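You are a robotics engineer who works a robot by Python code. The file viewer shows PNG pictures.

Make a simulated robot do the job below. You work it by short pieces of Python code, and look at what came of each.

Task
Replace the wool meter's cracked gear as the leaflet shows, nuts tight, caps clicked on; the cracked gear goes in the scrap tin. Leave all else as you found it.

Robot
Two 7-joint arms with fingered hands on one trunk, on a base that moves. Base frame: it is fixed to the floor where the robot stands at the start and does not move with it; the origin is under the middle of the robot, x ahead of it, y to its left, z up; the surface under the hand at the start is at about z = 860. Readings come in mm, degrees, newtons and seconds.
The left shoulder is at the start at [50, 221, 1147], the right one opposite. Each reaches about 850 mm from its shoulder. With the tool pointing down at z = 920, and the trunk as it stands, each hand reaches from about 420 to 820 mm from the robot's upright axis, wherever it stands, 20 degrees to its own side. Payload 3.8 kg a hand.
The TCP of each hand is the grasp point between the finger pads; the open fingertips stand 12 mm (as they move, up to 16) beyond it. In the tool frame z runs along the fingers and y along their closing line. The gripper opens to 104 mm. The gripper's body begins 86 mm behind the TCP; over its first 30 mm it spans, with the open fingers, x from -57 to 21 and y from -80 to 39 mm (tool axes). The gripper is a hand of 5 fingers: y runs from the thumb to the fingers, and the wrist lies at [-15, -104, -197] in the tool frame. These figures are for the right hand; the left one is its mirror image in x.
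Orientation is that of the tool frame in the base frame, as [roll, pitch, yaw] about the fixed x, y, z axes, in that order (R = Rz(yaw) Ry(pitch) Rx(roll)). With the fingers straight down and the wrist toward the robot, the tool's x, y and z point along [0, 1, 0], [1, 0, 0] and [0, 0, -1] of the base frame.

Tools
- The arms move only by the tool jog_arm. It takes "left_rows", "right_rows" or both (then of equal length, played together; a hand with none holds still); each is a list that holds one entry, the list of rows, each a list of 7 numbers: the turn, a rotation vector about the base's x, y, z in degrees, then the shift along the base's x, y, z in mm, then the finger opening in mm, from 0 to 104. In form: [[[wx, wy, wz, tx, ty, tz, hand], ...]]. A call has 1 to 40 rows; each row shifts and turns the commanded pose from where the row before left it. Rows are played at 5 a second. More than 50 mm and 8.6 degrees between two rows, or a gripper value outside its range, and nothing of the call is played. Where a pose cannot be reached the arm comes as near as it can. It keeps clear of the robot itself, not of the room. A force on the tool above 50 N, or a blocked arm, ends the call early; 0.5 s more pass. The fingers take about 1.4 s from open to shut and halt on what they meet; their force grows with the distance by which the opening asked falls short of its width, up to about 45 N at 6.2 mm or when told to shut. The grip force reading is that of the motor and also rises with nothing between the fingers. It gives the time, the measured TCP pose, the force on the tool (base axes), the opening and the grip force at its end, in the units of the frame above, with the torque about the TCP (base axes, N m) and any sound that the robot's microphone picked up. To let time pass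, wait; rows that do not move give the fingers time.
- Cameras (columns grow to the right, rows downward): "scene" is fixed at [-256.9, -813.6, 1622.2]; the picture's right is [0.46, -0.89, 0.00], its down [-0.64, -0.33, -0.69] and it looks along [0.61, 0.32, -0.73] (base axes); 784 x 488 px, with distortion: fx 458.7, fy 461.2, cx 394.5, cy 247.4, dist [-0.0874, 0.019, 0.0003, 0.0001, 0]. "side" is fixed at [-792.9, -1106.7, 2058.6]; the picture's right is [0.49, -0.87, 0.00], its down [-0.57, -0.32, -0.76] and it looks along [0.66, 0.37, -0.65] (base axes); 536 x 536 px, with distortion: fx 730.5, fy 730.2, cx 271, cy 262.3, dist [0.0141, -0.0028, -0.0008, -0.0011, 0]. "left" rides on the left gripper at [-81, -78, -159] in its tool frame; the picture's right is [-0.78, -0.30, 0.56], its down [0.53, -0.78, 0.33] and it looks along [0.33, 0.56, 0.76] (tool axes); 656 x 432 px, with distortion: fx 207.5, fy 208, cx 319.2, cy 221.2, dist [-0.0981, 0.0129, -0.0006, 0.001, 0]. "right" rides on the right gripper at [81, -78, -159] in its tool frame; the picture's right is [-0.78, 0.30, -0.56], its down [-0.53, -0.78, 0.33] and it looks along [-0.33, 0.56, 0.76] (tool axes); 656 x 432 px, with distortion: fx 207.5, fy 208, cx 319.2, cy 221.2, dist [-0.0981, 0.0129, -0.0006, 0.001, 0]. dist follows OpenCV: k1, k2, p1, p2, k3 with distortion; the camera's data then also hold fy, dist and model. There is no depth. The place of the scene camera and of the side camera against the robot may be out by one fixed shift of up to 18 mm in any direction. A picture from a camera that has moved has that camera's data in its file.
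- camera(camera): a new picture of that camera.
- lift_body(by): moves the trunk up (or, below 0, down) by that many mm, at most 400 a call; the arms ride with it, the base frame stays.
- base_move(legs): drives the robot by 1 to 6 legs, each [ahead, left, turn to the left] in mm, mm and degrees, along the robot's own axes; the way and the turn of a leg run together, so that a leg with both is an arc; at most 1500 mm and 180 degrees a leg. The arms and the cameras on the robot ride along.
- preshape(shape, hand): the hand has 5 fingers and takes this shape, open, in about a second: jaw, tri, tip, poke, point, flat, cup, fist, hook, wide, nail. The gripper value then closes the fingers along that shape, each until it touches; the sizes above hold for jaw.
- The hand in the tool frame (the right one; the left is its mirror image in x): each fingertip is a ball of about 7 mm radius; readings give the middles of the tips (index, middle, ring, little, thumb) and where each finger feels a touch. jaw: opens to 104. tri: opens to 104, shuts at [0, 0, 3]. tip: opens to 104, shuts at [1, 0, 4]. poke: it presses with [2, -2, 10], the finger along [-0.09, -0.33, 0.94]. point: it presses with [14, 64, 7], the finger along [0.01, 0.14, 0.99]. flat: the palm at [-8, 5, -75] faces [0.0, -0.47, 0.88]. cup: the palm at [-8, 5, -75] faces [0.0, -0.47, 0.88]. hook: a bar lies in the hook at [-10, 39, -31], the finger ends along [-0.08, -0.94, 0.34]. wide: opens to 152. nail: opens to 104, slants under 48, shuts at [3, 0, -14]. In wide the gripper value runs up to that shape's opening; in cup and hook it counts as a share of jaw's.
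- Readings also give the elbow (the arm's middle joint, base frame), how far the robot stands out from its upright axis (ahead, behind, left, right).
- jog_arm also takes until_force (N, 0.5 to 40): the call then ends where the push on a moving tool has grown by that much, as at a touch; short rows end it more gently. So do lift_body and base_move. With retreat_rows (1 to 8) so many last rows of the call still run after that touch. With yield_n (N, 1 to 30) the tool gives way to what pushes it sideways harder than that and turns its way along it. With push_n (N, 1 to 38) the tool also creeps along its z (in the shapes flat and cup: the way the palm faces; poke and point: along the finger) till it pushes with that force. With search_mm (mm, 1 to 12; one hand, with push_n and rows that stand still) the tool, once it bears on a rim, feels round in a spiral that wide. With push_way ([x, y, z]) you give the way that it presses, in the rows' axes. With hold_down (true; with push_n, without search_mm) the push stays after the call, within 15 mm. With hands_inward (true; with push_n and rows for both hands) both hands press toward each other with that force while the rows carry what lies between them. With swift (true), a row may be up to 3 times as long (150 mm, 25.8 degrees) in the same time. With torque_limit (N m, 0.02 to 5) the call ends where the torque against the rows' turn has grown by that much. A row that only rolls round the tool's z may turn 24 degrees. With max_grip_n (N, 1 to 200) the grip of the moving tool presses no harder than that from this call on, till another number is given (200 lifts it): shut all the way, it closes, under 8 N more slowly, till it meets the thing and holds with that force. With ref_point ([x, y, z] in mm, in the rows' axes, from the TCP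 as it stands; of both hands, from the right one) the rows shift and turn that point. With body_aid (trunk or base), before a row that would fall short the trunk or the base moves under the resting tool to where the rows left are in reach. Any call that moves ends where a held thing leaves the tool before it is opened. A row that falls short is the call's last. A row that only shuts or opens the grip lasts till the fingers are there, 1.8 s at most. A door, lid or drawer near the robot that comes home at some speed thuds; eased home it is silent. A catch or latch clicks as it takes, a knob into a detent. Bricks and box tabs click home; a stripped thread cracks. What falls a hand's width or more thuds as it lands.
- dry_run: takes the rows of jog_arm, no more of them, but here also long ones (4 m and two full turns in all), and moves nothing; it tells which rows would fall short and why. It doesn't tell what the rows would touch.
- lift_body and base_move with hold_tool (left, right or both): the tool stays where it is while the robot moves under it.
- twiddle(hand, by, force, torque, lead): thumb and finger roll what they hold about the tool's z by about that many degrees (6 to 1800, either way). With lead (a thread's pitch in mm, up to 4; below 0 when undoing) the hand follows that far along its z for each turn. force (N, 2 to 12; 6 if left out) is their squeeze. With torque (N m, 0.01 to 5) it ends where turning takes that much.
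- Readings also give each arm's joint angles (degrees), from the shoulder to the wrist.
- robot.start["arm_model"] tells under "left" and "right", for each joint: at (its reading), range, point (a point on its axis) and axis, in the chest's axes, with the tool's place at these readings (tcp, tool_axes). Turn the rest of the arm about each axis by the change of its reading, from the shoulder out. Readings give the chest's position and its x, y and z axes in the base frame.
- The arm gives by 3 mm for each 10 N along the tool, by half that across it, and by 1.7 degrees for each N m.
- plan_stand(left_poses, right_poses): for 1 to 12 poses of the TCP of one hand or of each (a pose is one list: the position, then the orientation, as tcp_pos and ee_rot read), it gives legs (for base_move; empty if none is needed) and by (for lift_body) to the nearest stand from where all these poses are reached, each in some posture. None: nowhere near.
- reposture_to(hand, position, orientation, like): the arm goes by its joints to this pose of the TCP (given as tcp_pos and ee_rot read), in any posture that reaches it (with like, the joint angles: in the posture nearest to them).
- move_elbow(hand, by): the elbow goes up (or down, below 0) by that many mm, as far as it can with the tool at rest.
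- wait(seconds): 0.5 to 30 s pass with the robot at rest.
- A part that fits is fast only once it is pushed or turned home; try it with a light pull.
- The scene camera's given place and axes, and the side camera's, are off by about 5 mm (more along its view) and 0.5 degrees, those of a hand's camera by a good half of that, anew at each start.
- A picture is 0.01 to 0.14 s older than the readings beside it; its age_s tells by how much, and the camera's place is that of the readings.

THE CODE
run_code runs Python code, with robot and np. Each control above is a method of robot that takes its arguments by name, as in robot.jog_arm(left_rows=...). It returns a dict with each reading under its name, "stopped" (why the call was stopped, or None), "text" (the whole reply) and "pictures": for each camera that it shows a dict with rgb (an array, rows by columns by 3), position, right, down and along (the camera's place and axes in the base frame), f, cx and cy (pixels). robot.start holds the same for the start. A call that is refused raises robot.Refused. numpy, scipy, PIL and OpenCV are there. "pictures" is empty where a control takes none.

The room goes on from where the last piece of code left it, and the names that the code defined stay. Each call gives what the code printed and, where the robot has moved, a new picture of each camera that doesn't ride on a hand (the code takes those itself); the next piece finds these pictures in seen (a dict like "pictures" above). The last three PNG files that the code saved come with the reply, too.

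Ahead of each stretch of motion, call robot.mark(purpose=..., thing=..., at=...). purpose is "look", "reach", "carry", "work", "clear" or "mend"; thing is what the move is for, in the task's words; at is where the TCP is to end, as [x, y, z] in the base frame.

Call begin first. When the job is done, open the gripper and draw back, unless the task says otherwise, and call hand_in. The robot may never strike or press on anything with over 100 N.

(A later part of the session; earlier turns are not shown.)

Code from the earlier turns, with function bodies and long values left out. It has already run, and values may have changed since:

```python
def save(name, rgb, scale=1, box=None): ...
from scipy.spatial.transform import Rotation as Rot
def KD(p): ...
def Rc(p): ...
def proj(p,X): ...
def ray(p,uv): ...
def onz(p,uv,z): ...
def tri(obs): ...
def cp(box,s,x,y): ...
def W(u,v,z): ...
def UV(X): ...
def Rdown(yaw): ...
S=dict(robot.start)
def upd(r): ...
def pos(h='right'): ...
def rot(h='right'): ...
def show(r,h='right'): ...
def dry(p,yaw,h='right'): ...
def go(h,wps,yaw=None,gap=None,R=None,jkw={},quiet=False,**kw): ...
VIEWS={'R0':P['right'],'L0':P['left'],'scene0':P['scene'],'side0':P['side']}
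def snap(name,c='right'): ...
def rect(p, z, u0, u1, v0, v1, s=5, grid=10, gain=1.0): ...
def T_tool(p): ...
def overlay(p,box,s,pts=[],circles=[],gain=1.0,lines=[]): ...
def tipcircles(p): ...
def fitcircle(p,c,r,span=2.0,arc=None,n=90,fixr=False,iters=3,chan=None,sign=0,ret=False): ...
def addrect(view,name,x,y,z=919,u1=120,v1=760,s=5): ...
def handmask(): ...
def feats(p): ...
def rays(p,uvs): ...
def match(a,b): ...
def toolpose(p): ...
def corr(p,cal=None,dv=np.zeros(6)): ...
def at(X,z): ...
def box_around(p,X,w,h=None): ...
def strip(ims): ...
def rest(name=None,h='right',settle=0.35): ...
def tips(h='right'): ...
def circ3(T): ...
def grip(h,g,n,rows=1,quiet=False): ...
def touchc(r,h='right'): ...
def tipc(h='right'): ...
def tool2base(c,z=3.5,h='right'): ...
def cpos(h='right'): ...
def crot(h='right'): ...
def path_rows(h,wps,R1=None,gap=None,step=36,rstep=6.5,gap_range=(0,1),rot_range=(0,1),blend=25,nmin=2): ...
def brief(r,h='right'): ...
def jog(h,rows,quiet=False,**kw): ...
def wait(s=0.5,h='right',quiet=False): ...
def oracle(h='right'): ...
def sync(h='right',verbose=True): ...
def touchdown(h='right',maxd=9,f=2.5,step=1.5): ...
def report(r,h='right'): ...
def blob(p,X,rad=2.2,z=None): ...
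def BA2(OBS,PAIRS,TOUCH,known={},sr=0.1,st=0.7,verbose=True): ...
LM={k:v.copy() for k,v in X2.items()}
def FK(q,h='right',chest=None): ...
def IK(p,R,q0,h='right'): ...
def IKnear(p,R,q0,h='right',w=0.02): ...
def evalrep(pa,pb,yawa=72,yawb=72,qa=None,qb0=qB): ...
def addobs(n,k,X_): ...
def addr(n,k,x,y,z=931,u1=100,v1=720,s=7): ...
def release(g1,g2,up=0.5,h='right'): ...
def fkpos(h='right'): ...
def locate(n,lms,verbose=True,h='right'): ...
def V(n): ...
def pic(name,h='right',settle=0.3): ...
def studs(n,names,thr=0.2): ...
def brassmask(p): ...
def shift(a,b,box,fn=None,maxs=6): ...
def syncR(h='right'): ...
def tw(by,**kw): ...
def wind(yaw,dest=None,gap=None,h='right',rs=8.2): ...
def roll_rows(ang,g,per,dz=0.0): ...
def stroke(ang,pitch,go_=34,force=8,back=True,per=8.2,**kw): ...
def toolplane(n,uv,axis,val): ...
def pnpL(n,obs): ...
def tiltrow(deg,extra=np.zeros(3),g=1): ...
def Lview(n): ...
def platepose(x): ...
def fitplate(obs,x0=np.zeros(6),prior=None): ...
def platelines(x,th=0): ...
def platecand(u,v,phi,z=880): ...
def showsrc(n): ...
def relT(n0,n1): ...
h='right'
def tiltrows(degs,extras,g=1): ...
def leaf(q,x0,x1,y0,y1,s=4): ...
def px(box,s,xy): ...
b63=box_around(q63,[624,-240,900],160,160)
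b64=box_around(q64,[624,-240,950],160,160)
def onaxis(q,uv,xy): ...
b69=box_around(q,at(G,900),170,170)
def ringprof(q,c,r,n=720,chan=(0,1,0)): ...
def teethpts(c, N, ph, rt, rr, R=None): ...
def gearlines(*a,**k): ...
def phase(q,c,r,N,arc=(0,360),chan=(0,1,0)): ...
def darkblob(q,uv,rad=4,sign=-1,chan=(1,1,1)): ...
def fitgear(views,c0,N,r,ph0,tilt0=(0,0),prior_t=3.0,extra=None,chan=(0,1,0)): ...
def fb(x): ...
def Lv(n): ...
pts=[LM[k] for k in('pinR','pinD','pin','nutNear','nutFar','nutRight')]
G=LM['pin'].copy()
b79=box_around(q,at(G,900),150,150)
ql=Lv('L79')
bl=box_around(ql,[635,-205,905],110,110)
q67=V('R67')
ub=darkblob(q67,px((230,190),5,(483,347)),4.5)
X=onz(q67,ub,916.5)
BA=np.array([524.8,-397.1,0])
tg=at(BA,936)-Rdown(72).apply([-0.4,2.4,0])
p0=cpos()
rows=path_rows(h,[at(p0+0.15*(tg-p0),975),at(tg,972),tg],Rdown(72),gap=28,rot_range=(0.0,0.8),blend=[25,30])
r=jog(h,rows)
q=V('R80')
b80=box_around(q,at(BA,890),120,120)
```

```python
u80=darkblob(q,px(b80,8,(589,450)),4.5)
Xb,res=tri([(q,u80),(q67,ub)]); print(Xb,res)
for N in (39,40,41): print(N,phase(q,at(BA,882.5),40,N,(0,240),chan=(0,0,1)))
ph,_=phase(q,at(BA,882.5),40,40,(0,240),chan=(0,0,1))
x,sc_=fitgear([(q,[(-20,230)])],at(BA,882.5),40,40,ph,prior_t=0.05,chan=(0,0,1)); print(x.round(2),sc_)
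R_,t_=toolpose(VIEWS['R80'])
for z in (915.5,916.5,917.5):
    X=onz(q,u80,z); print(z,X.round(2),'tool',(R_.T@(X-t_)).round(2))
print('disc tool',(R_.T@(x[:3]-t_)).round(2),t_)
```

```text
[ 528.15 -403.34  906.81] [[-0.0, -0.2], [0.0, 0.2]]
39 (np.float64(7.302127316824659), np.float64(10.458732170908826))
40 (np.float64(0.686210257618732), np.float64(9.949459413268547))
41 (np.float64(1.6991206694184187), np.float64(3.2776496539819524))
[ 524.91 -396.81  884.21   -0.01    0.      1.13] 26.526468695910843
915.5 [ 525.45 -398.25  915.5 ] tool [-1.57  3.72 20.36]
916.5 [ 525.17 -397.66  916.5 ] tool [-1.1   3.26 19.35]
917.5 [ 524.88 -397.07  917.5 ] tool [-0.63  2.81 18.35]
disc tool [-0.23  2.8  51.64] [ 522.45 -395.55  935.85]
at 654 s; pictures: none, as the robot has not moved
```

```python
tg=cpos()+Rdown(72).apply([0,0.3,0])
r=go(h,[at(tg,903.2)],gap=18,step=14)
r=grip(h,1,14); report(r)
pic('R81')
b=(250,210,370,330)
strip([overlay(VIEWS['R63'],b,6,gain=1.5),overlay(VIEWS['R81'],b,6,gain=1.5)]).save('a.png')
q=V('R81'); R_,t_=toolpose(VIEWS['R81'])
x,sc_=fitgear([(q,[(20,230)])],at(BA,883.5),40,40,1.1,prior_t=0.05,chan=(0,0,1)); print(x.round(2),sc_,'disc tool',(R_.T@(x[:3]-t_)).round(2))
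q=V('R63'); R_,t_=toolpose(VIEWS['R63']); t_=t_+VIEWS['R63']['dv'][3:]
ph,_=phase(q,at(LM['pinD'],898),40,40,(110,230),chan=(0,0,1))
x,sc_=fitgear([(q,[(100,230),(-10,45)])],at(LM['pinD'],898),40,40,ph,prior_t=0.05,chan=(0,0,1)); print(x.round(2),sc_,'disc tool',(R_.T@(x[:3]-t_)).round(2))
```

```text
t 655.6 stop: None | pos [522.7, -396.1, 903.3] cmd [522.9, -396.1, 903.2] rot [-180.0, 0.2, 72.2] F [0.1, -0.1, -0.8] T [-0.01, -0.02, 0.05] gap 21.0 gf 6.8
    tips [[8.6, 15.5, 2.7], [-8.2, 14.7, 2.8], [0.9, -13.2, 1.3]] {}
t 656.7 stop: None | pos [522.6, -396.1, 903.2] cmd [522.9, -396.1, 903.2] rot [-180.0, 0.3, 72.2] F [-0.6, -0.1, 0.3] T [0.02, 0.0, -0.01] gap 6.2 gf 9.2
    tips [[8.9, 10.1, 4.0], [-8.2, 8.7, 4.0], [0.5, -10.4, 3.0]] {'right_mean force': [0.15, -0.16, 0.18], 'right_touch': [[5.6, 5.7, 4.5], [-5.2, 6.2, 4.1], None, None, [0.1, -5.6, 3.0]]}
   touch centre [-0.01  1.44] r 7.04 z 3.9 base [ 524.29 -396.52  899.7 ]
   tips centre [1.01 1.36] r 4.77 base [ 524.53 -395.53  899.7 ]
[ 523.51 -395.34  880.35   -0.     -0.01    0.13] 16.305609060728457 disc tool [ 0.96  0.03 23.76]
[ 625.23 -250.68  898.95   -0.01    0.      6.87] 29.027201218563814 disc tool [-0.07  1.64 18.63]
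at 657 s; pictures: scene, side, a.png
```

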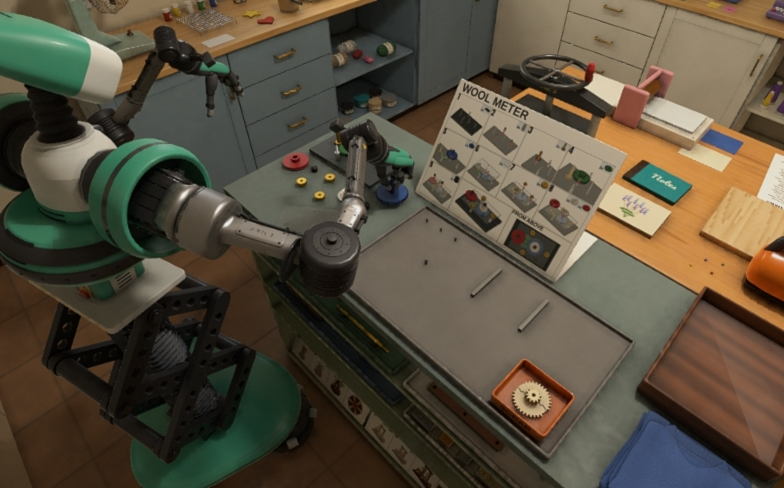

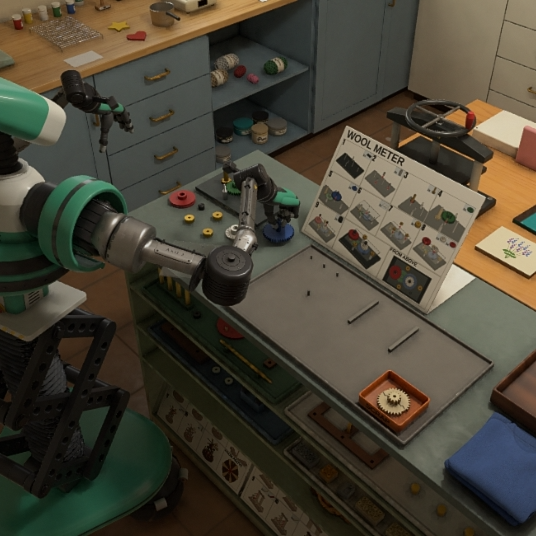

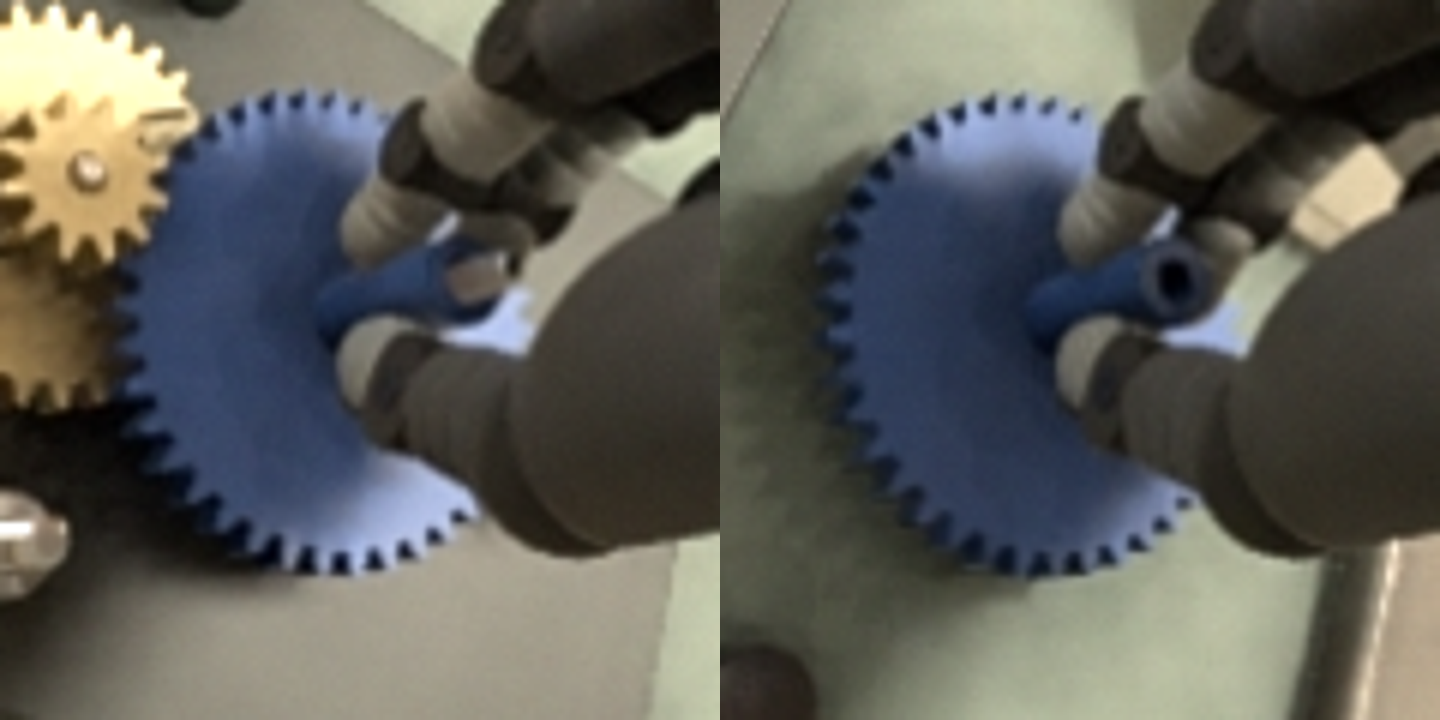

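```python
D=LM['pinD'].copy()
tg=at(D,992)-Rdown(68.3).apply([0,1.9,0])
robot.mark(purpose='carry',thing='blue gear',at=list(at(tg,918)))
p0=cpos()
rows=path_rows(h,[at(p0,1004),at(tg,1004),tg],Rdown(68.3),rot_range=(0.2,0.9),blend=[40,10],step=30)
print(robot.dry_run(right_rows=[rows])['text'])
r=jog(h,rows); report(r)
pic('R82'); pic('L82','left',0)
q=V('R82'); b82=box_around(q,[624,-225,950],170,170); overlay(q,b82,6,pts=pts,gain=1.4).save('a.png')
ql=Lv('L82'); bl=(460,0,600,140); overlay(ql,bl,7,pts=pts,gain=1.4).save('b.png')
```

```text
every row is in reach
right fingertips at the last pose, as now bent (base frame): [[636.0, -246.0, 988.0], [629.0, -261.0, 988.0], [608.0, -271.0, 1048.0], [603.0, -281.0, 1055.0], [614.0, -247.0, 989.0]]
t 660.0 stop: None | pos [622.3, -250.2, 991.3] cmd [623.6, -250.6, 992.0] rot [-179.6, 0.2, 68.6] F [0.6, 0.1, -0.9] T [-0.02, -0.02, -0.01] gap 6.8 gf 9.8
    tips [[9.0, 9.9, 2.4], [-9.0, 8.2, 3.4], [0.3, -9.8, 2.0]] {'right_touch': [[4.9, 6.2, 3.3], [-5.0, 4.5, 3.0], None, None, [0.2, -4.4, 3.7]]}
   touch centre [0.56 1.78] r 6.19 z 3.3 base [ 625.42 -250.72  988.5 ]
   tips centre [0.68 1.8 ] r 4.61 base [ 625.49 -250.62  988.5 ]
at 660 s; pictures: scene, side, a.png, b.png
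```

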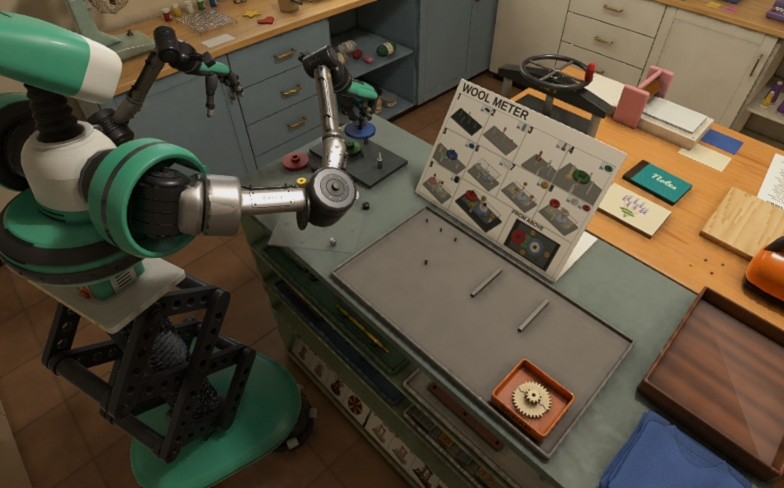

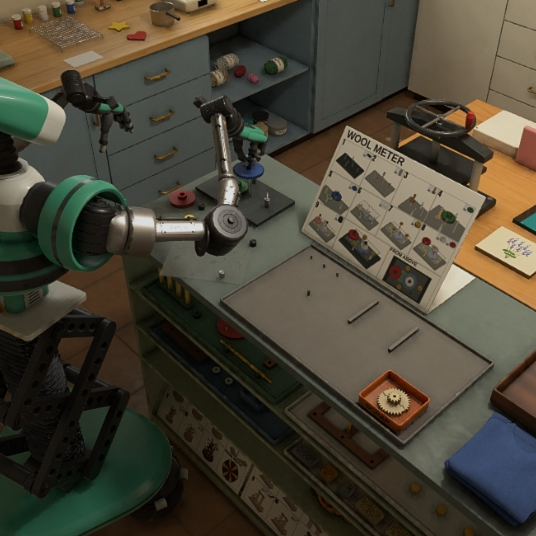

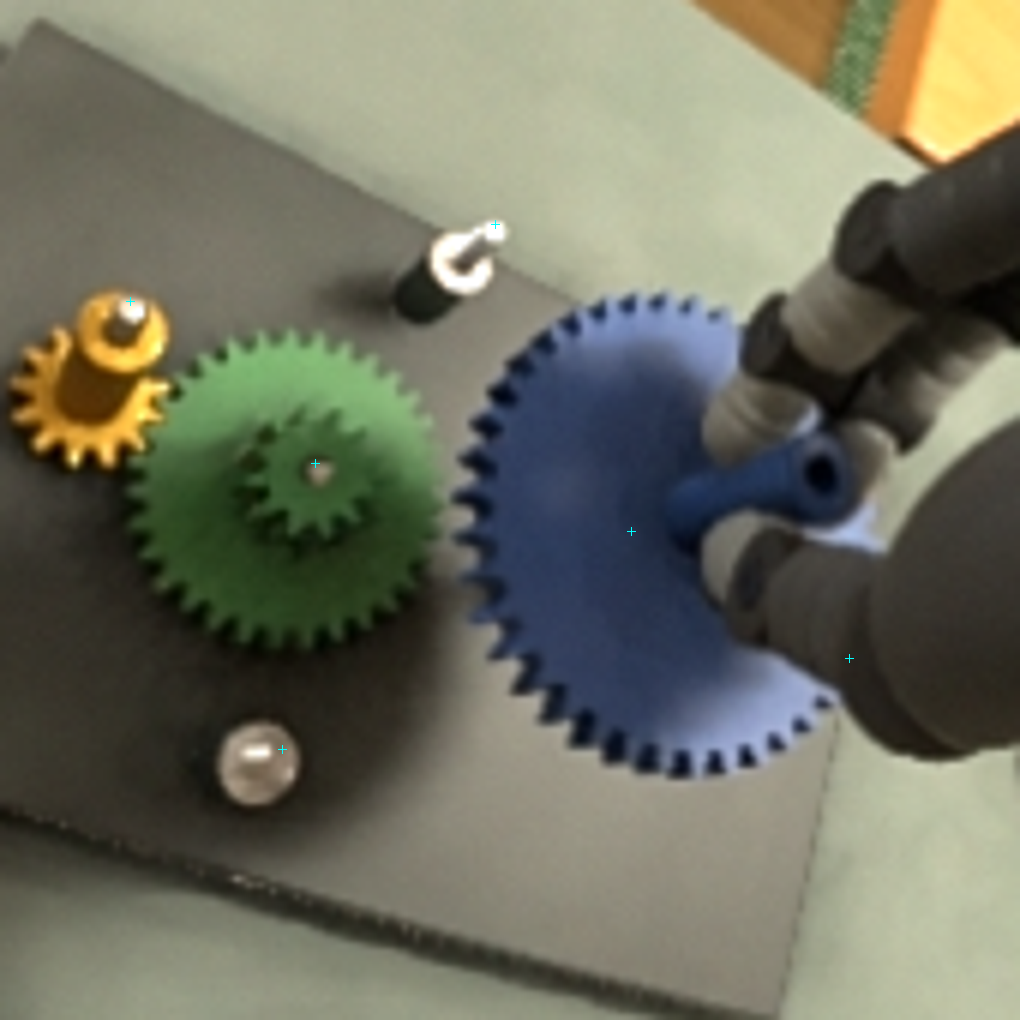

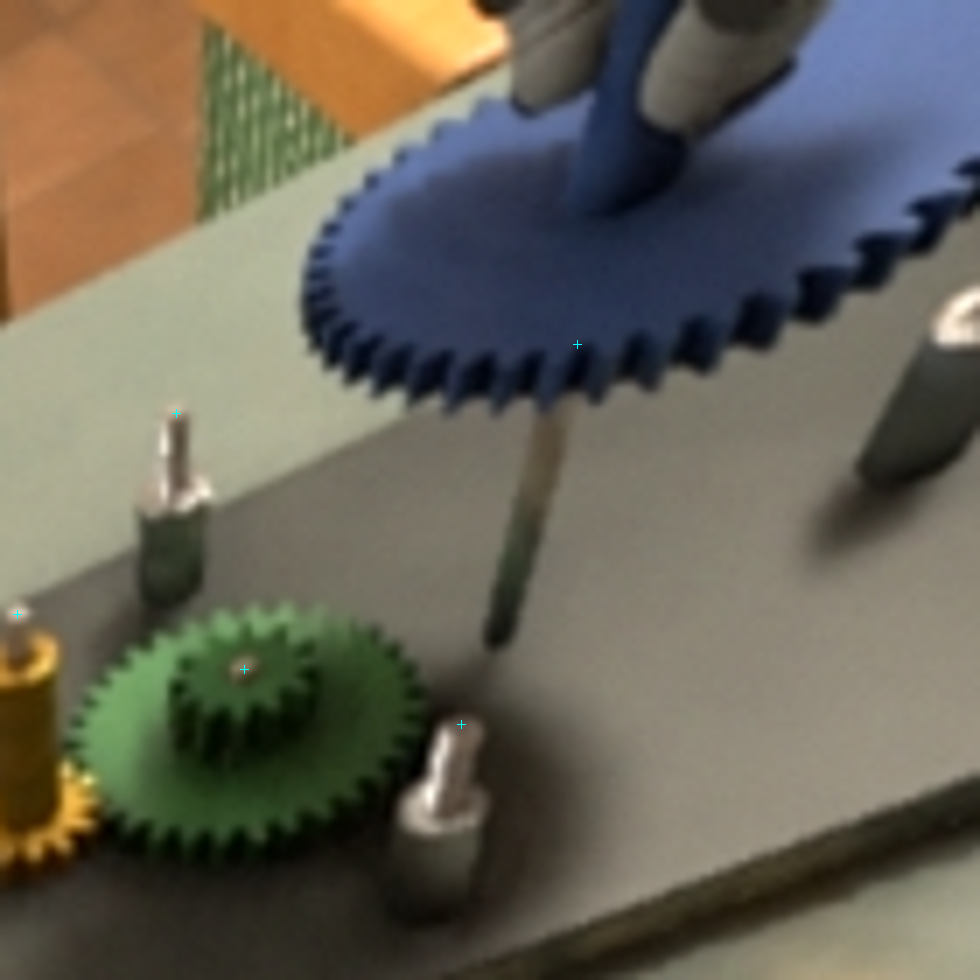

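```python
tt=locate('R82',[(LM['pinR'],px(b82,6,(132,309))),(LM['pin'],px(b82,6,(318,471))),(LM['nutFar'],px(b82,6,(494,232)))])
def fitblue(nR,nL,c0,aR,aL,utop=None,ph=None):
    q=V(nR); ql=Lv(nL)
    if ph is None: ph,_=phase(q,c0,40,40,aR[0],chan=(0,0,1))
    def extra(x):
        if utop is None: return 0
        R=Rot.from_rotvec(np.radians([x[3],x[4],0])); return 1.0*np.sum((proj(q,x[:3]+R.apply([0,0,HS]))[0]-utop)**2)
    x,sc_=fitgear([(q,aR),(ql,aL)],c0,40,40,ph,chan=(0,0,1),extra=extra)
    R=Rot.from_rotvec(np.radians([x[3],x[4],0]))
    print(nR,x.round(2),round(sc_,1),'bottom',(x[:3]+R.apply([0,0,-22])).round(2),'top',(x[:3]+R.apply([0,0,HS])).round(2))
    return x,R
HS=33.5
fitblue('R62b','L62',at(D,898),[(100,230),(-60,45)],[(100,260),(-10,45)])
fitblue('R63','L63',at(D,898),[(100,230),(-10,45)],[(100,260),(0,45)])
u64=darkblob(V('R64'),px(b64,6,(726,415)),4.5); u82=darkblob(V('R82'),px(b82,6,(820,471)),4.5)
for ut in (None,u64): fitblue('R64','L64',at(D,973),[(-10,230)],[(20,220)],ut)
for ut in (None,u82): x,Rg=fitblue('R82','L82',at(D,972),[(-10,230)],[(20,220)],ut)
print(D)
q=V('R82'); gl=gearlines(x[:3],40,x[5],42,37.5,R=Rg); ci=[(x[:3]+Rg.apply([0,0,HS]),3.2),(x[:3],6.7)]
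strip([overlay(q,(262,215,352,315),8,lines=gl,circles=ci,gain=1.8),overlay(ql,(495,0,615,100),6,lines=gl,circles=ci,gain=1.8)]).save('a.png')
print('green pinion',phase(q,at(G,901),12.2,12,(60,330)),phase(ql,at(G,901),12.2,12,(40,250)))
```

```text
R82 true tcp [ 622.95 -249.64  991.58] cmd [ 623.56 -250.59  992.  ] err [-0.61  0.95 -0.42] res [[-0.1, 0.1], [-0.3, -0.2], [0.2, -0.0]]
R62b [ 625.6  -251.22  898.67   -1.21   -1.3     4.77] 51.4 bottom [ 626.1  -251.68  876.68] top [ 624.84 -250.51  932.15]
R63 [ 625.23 -250.72  899.15   -1.44   -0.65    6.81] 50.8 bottom [ 625.49 -251.28  877.16] top [ 624.85 -249.88  932.64]
R64 [ 625.81 -251.51  973.49   -0.63    0.85   -0.71] 51.1 bottom [ 625.49 -251.76  951.5 ] top [ 626.3  -251.14 1006.99]
R64 [ 625.93 -251.53  973.2     0.07    0.91   -0.53] 50.1 bottom [ 625.58 -251.51  951.2 ] top [ 626.46 -251.57 1006.69]
R82 [ 624.38 -249.86  970.57    1.31    1.27    9.1 ] 51.8 bottom [ 623.89 -249.36  948.58] top [ 625.12 -250.63 1004.06]
R82 [ 624.39 -249.85  970.58    1.6     1.48    9.07] 51.0 bottom [ 623.82 -249.24  948.6 ] top [ 625.25 -250.79 1004.06]
[ 625.33 -251.29  943.23]
green pinion (np.float64(16.692142407175616), np.float64(6.636602639274535)) (np.float64(15.119809854196761), np.float64(5.914686000916209))
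at 660 s; pictures: a.png
```

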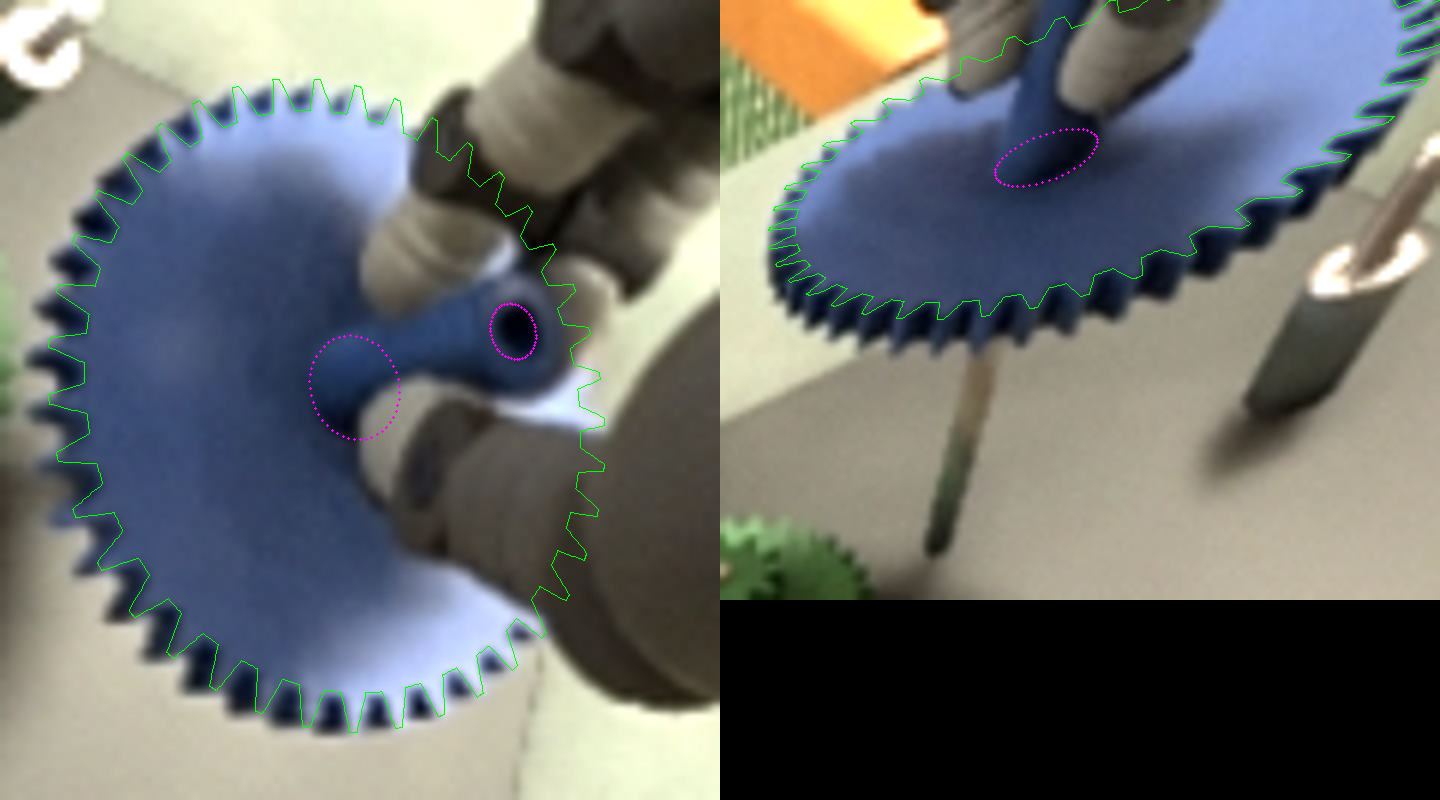

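```python
robot.mark(purpose='work',thing='blue gear',at=[624.3,-251.5,920])
r=jog(h,[[-1.1,-1.0,-1.8,0.45,-0.6,-0.8,1],[-0.6,-0.5,-1.0,0.25,-0.35,-1.0,1]],quiet=True)
pic('R83'); pic('L83','left',0)
q=V('R83'); overlay(q,b82,6,pts=pts,gain=1.4).save('a.png')
def brightblob(q,X,rad=3.2): return darkblob(q,proj(q,X)[0],rad,sign=1)
for k in('pinR','pin','nutFar'):
    print(k,((brightblob(V('R82'),LM[k])-np.array(b82[:2])+0.5)*6-0.5).round(),((brightblob(q,LM[k])-np.array(b82[:2])+0.5)*6-0.5).round())
```

```text
pinR [136. 312.] [104. 343.]
pin [320. 471.] [295. 497.]
nutFar [494. 231.] [465. 244.]
at 661 s; pictures: scene, side, a.png
```

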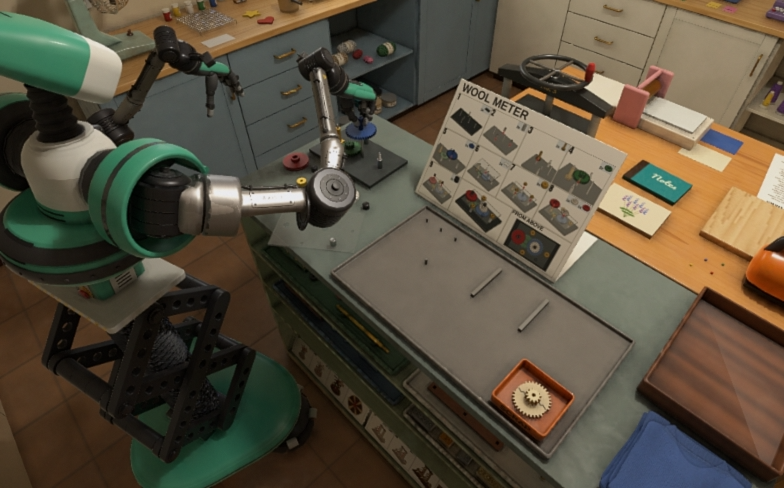

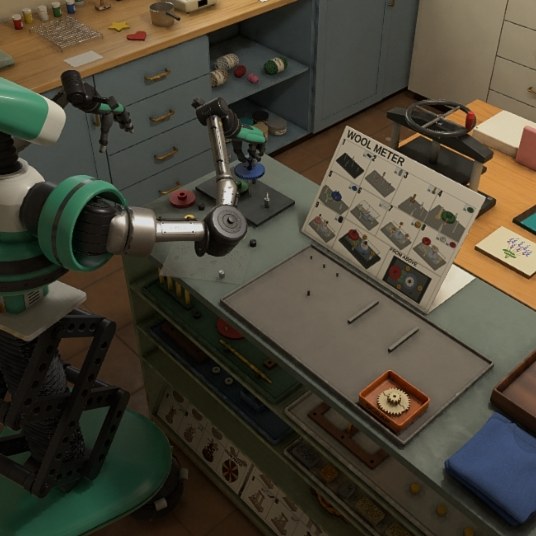

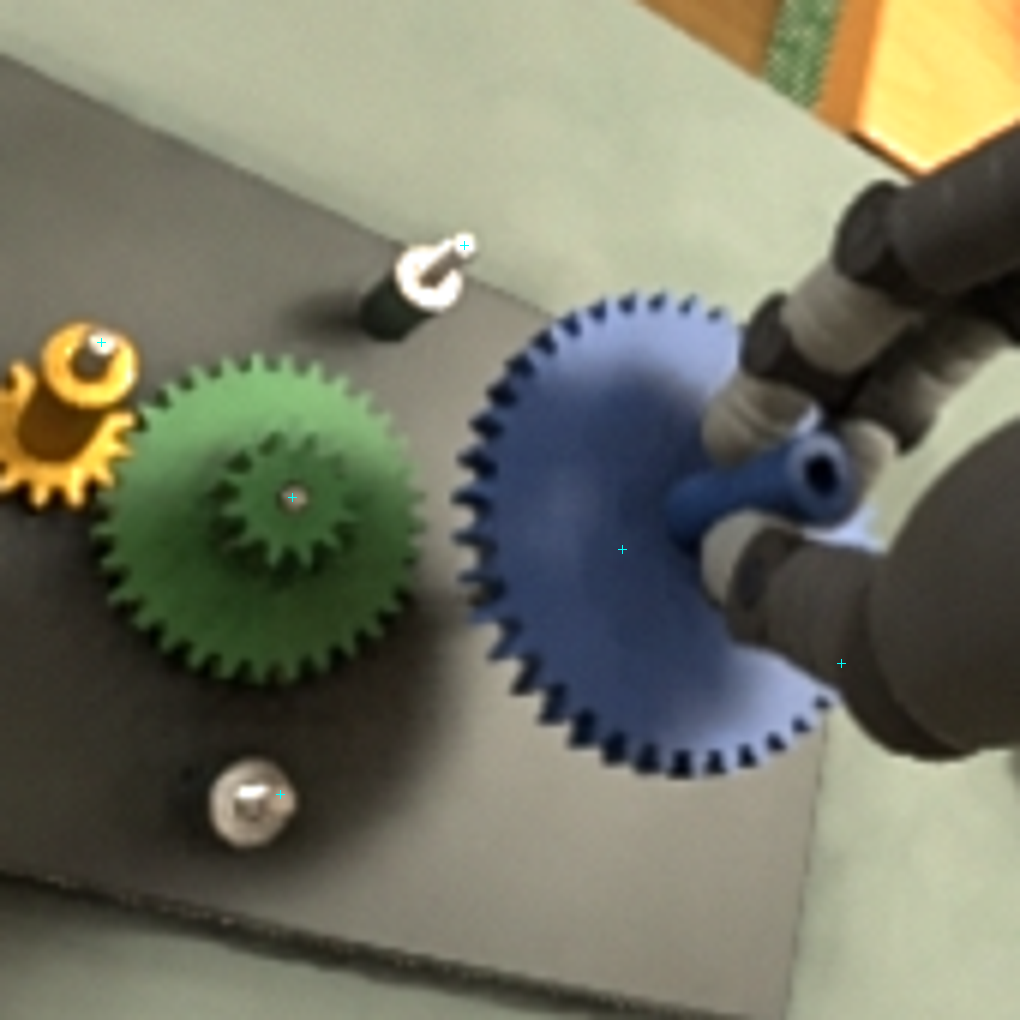

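```python
tt=locate('R83',[(LM['pinR'],px(b82,6,(101,341))),(LM['pin'],px(b82,6,(294,497))),(LM['nutFar'],px(b82,6,(465,245)))])
x,Rg=fitblue('R83','L83',at(D,969),[(-10,230)],[(20,220)],u82,ph=6.3)
print(D, S['right_ee_rot'])
```

```text
R83 true tcp [ 623.82 -250.69  990.07] cmd [ 624.26 -251.54  990.2 ] err [-0.44  0.84 -0.13] res [[0.1, 0.1], [-0.1, 0.0], [0.0, -0.0]]
R83 [ 626.11 -251.35  969.01    0.32   -0.29    6.15] 50.3 bottom [ 626.22 -251.23  947.01] top [ 625.94 -251.53 1002.5 ]
[ 625.33 -251.29  943.23] [177.9, 1.2, 65.6]
at 661 s; pictures: none, as the robot has not moved
```

```python
rows=[[0,0,0,-0.5,-0.2,-1.2,1]]+[[0,0,0,0,0,-d,1] for d in (1.2,1.2,1.2,1.5,2,3,4,5,5,5,5,5,5,5,4,3,2,2,2,2,2,2,1.5,1.5,1.5)]
print(sum(r_[5] for r_ in rows))
r=jog(h,rows,until_force=3.0); sync(); report(r)
pic('R84'); pic('L84','left',0)
q=V('R84'); overlay(q,b63,6,pts=pts,gain=1.4).save('a.png')
ql=Lv('L84'); bl=(460,20,600,160); overlay(ql,bl,7,pts=pts,gain=1.4).save('b.png')
```

```text
-73.8
t 664.7 stop: stopped in row 18 (right hand): the force on the tool changed by as much as was asked; the commanded pose now lies on the row's line, as far along as the tool got | pos [624.0, -251.1, 936.1] cmd [623.8, -251.7, 916.4] rot [178.0, 1.2, 65.6] F [-0.6, 2.4, -1.1] T [0.0, -0.01, 0.04] gap 5.5 gf 12.4
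    tips [[7.2, 9.5, 2.9], [-9.0, 8.2, 3.4], [0.0, -10.6, 2.9]] {'right_touch': [[4.5, 5.8, 2.9], [-5.1, 5.4, 4.0], None, None, [0.3, -4.9, 3.0]], 'stopped in row 18 (right hand)': "the force on the tool changed by as much as was asked; the commanded pose now lies on the row's line, as far along as the tool got"}
sync [ 0.31  0.13 21.3 ] -> [ 624.07 -251.6   937.7 ]
   touch centre [-0.13  1.44] r 6.36 z 3.3 base [ 625.41 -252.42  934.26]
   tips centre [-0.26  0.83] r 4.43 base [ 624.8  -252.29  934.24]
at 665 s; pictures: scene, side, a.png, b.png
```

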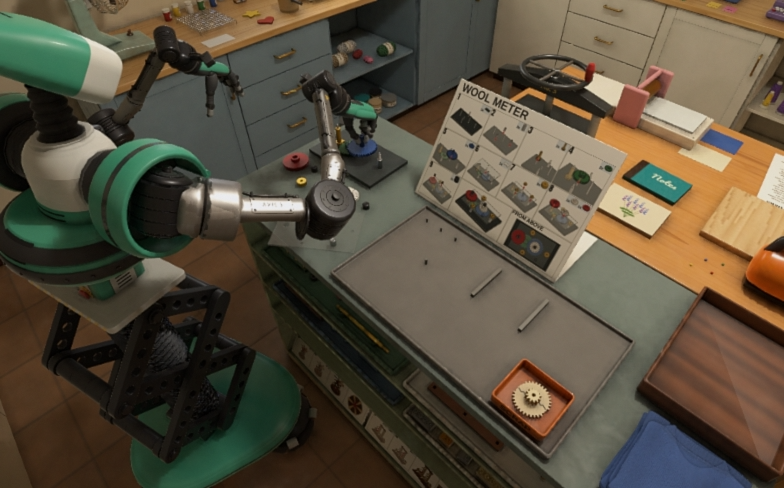

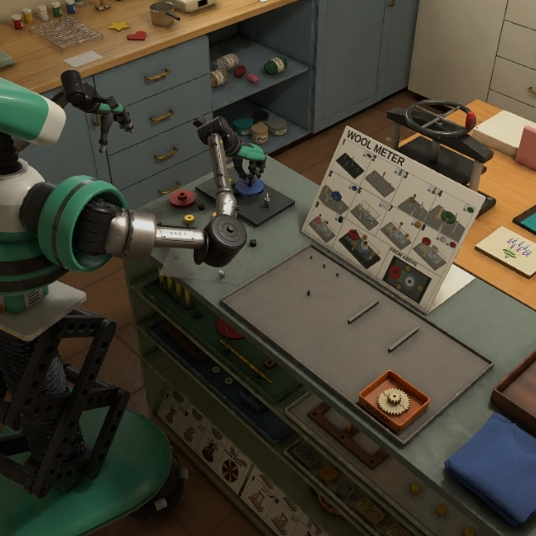

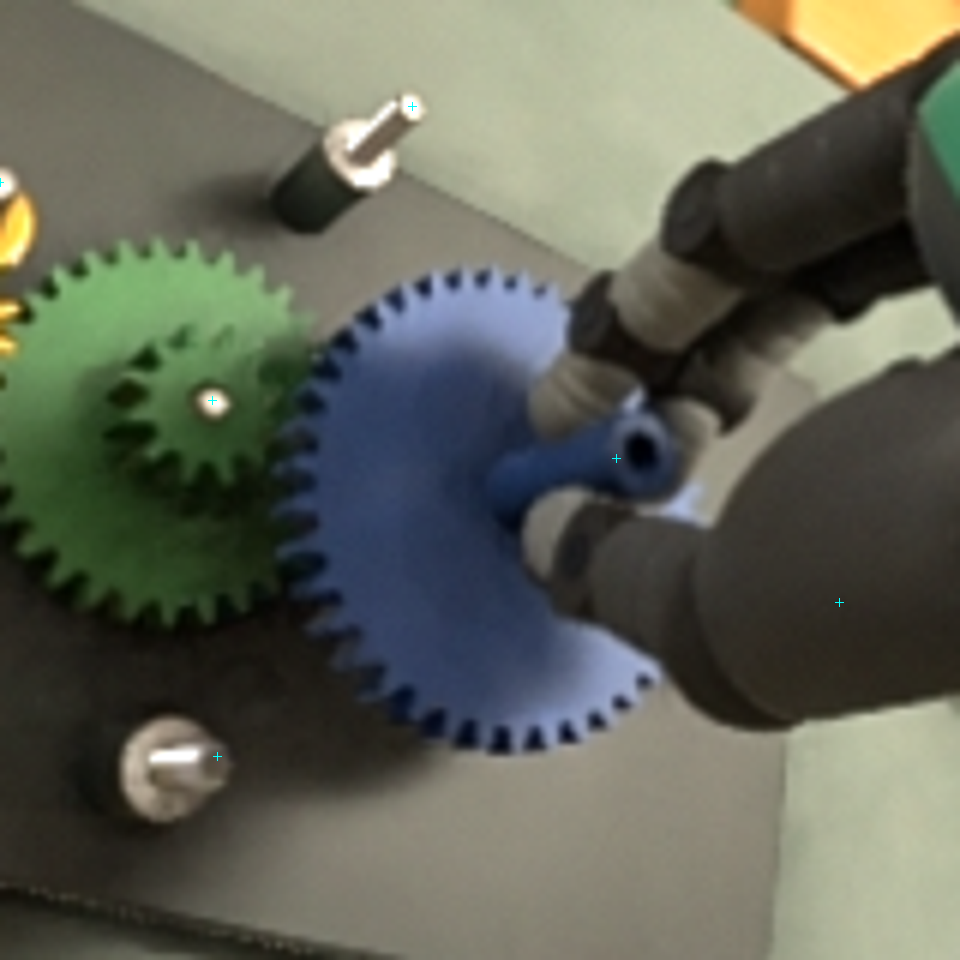

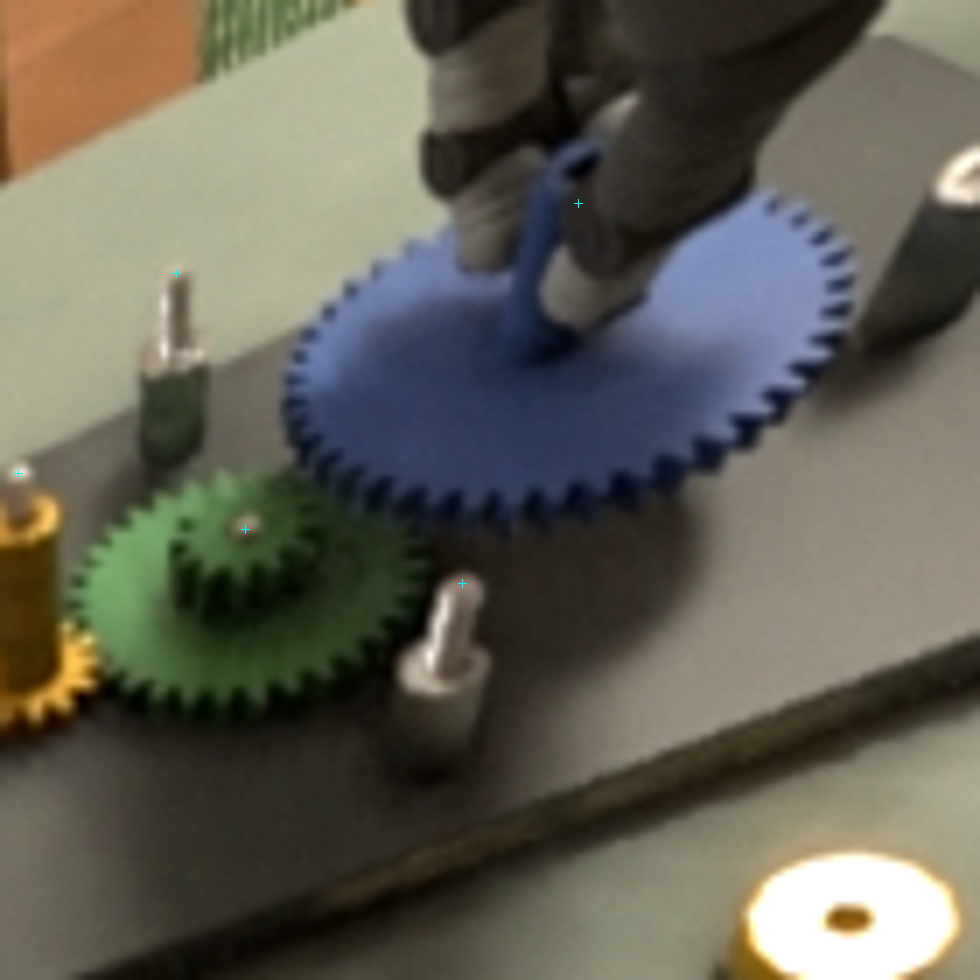

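```python
tt=locate('R84',[(LM['pin'],px(b63,6,(213,402))),(LM['nutFar'],px(b63,6,(412,106))),(LM['pinR'],px(b63,6,(2,183)))])
x,Rg=fitblue('R84','L84',at(D,916),[(-10,230)],[(0,260)],None,ph=6.3)
q=V('R84'); pg=[phase(q,at(G,z),12.2,12,(60,220)) for z in (900,901,902)]; print(pg)
print('disc',phase(q,at(G,887),32,32,(100,230)))
d1=np.degrees(np.arctan2(*(D-G)[[1,0]]))%360
for p_ in (16.5,pg[1][0]): print('mesh',((p_-d1)/30+(x[5]-(d1-180))/9)%1)
overlay(q,(225,215,315,305),10,lines=gearlines(x[:3],40,x[5],42,37.5,R=Rg)+gearlines(at(G,901),12,16.5,14,9.5),gain=1.8).save('a.png')
```

```text
R84 true tcp [ 623.14 -250.47  936.92] cmd [ 624.07 -251.6   937.7 ] err [-0.93  1.14 -0.78] res [[0.1, -0.2], [0.2, 0.1], [-0.3, 0.0]]
R84 [ 624.73 -250.15  917.25   -0.71   -0.69    5.79] 58.3 bottom [ 624.99 -250.42  895.25] top [ 624.32 -249.73  950.74]
[(np.float64(15.189304058561488), np.float64(11.652164622002879)), (np.float64(15.251203000312827), np.float64(11.484287328246547)), (np.float64(15.313960376641937), np.float64(10.499815784092348))]
disc (np.float64(10.076293560003647), np.float64(9.136889056888862))
mesh 0.4523949826594631
mesh 0.41076841600322567
at 665 s; pictures: a.png
```

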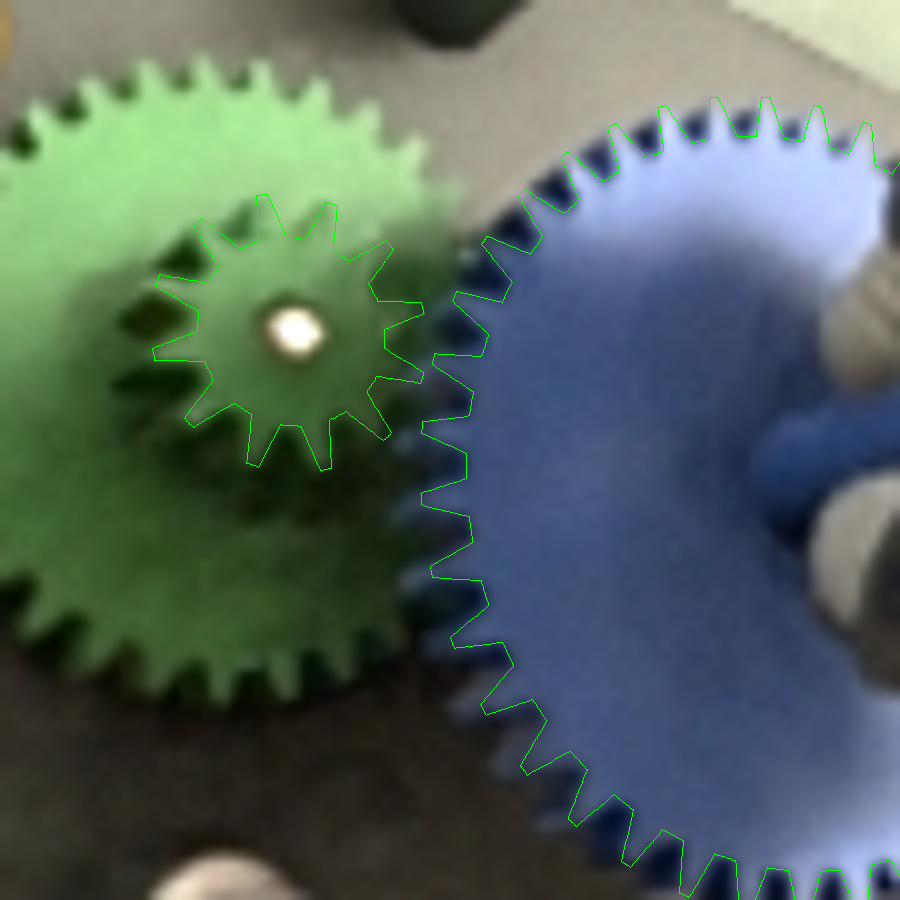

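```python
rows=[[0,0,0.5,-0.15,0.7,-1.0,1]]+[[0,0,0,0,0,-d,1] for d in (2,2,2,2,2,2,2,1.5,1.5,1.5,1.5,1.5)]
r=jog(h,rows,until_force=4.0); sync(); report(r)
pic('R85'); pic('L85','left',0)
q=V('R85'); overlay(q,b63,6,pts=pts,gain=1.4).save('a.png')
ql=Lv('L85'); bl=(460,20,600,160); overlay(ql,bl,7,pts=pts,gain=1.4).save('b.png')
```

```text
t 668.0 stop: stopped in row 13 (right hand): the force on the tool changed by as much as was asked; the commanded pose now lies on the row's line, as far along as the tool got | pos [624.4, -250.6, 918.9] cmd [623.9, -250.9, 915.2] rot [178.0, 1.3, 66.1] F [-1.6, 0.7, 0.7] T [-0.02, -0.01, -0.02] gap 5.6 gf 14.2
    tips [[7.2, 9.5, 2.9], [-9.0, 8.2, 3.4], [0.0, -10.6, 2.9]] {'right_touch': [[5.4, 6.3, 4.1], [-5.7, 5.7, 4.1], None, None, [0.0, -5.6, 3.3]], 'stopped in row 13 (right hand)': "the force on the tool changed by as much as was asked; the commanded pose now lies on the row's line, as far along as the tool got"}
sync [-0.04 -0.04  3.55] -> [ 623.87 -250.95  918.75]
   touch centre [0.09 1.53] r 7.13 z 3.8 base [ 625.4  -251.59  915.31]
   tips centre [-0.26  0.83] r 4.43 base [ 624.62 -251.63  915.29]
at 668 s; pictures: scene, side, a.png, b.png
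```

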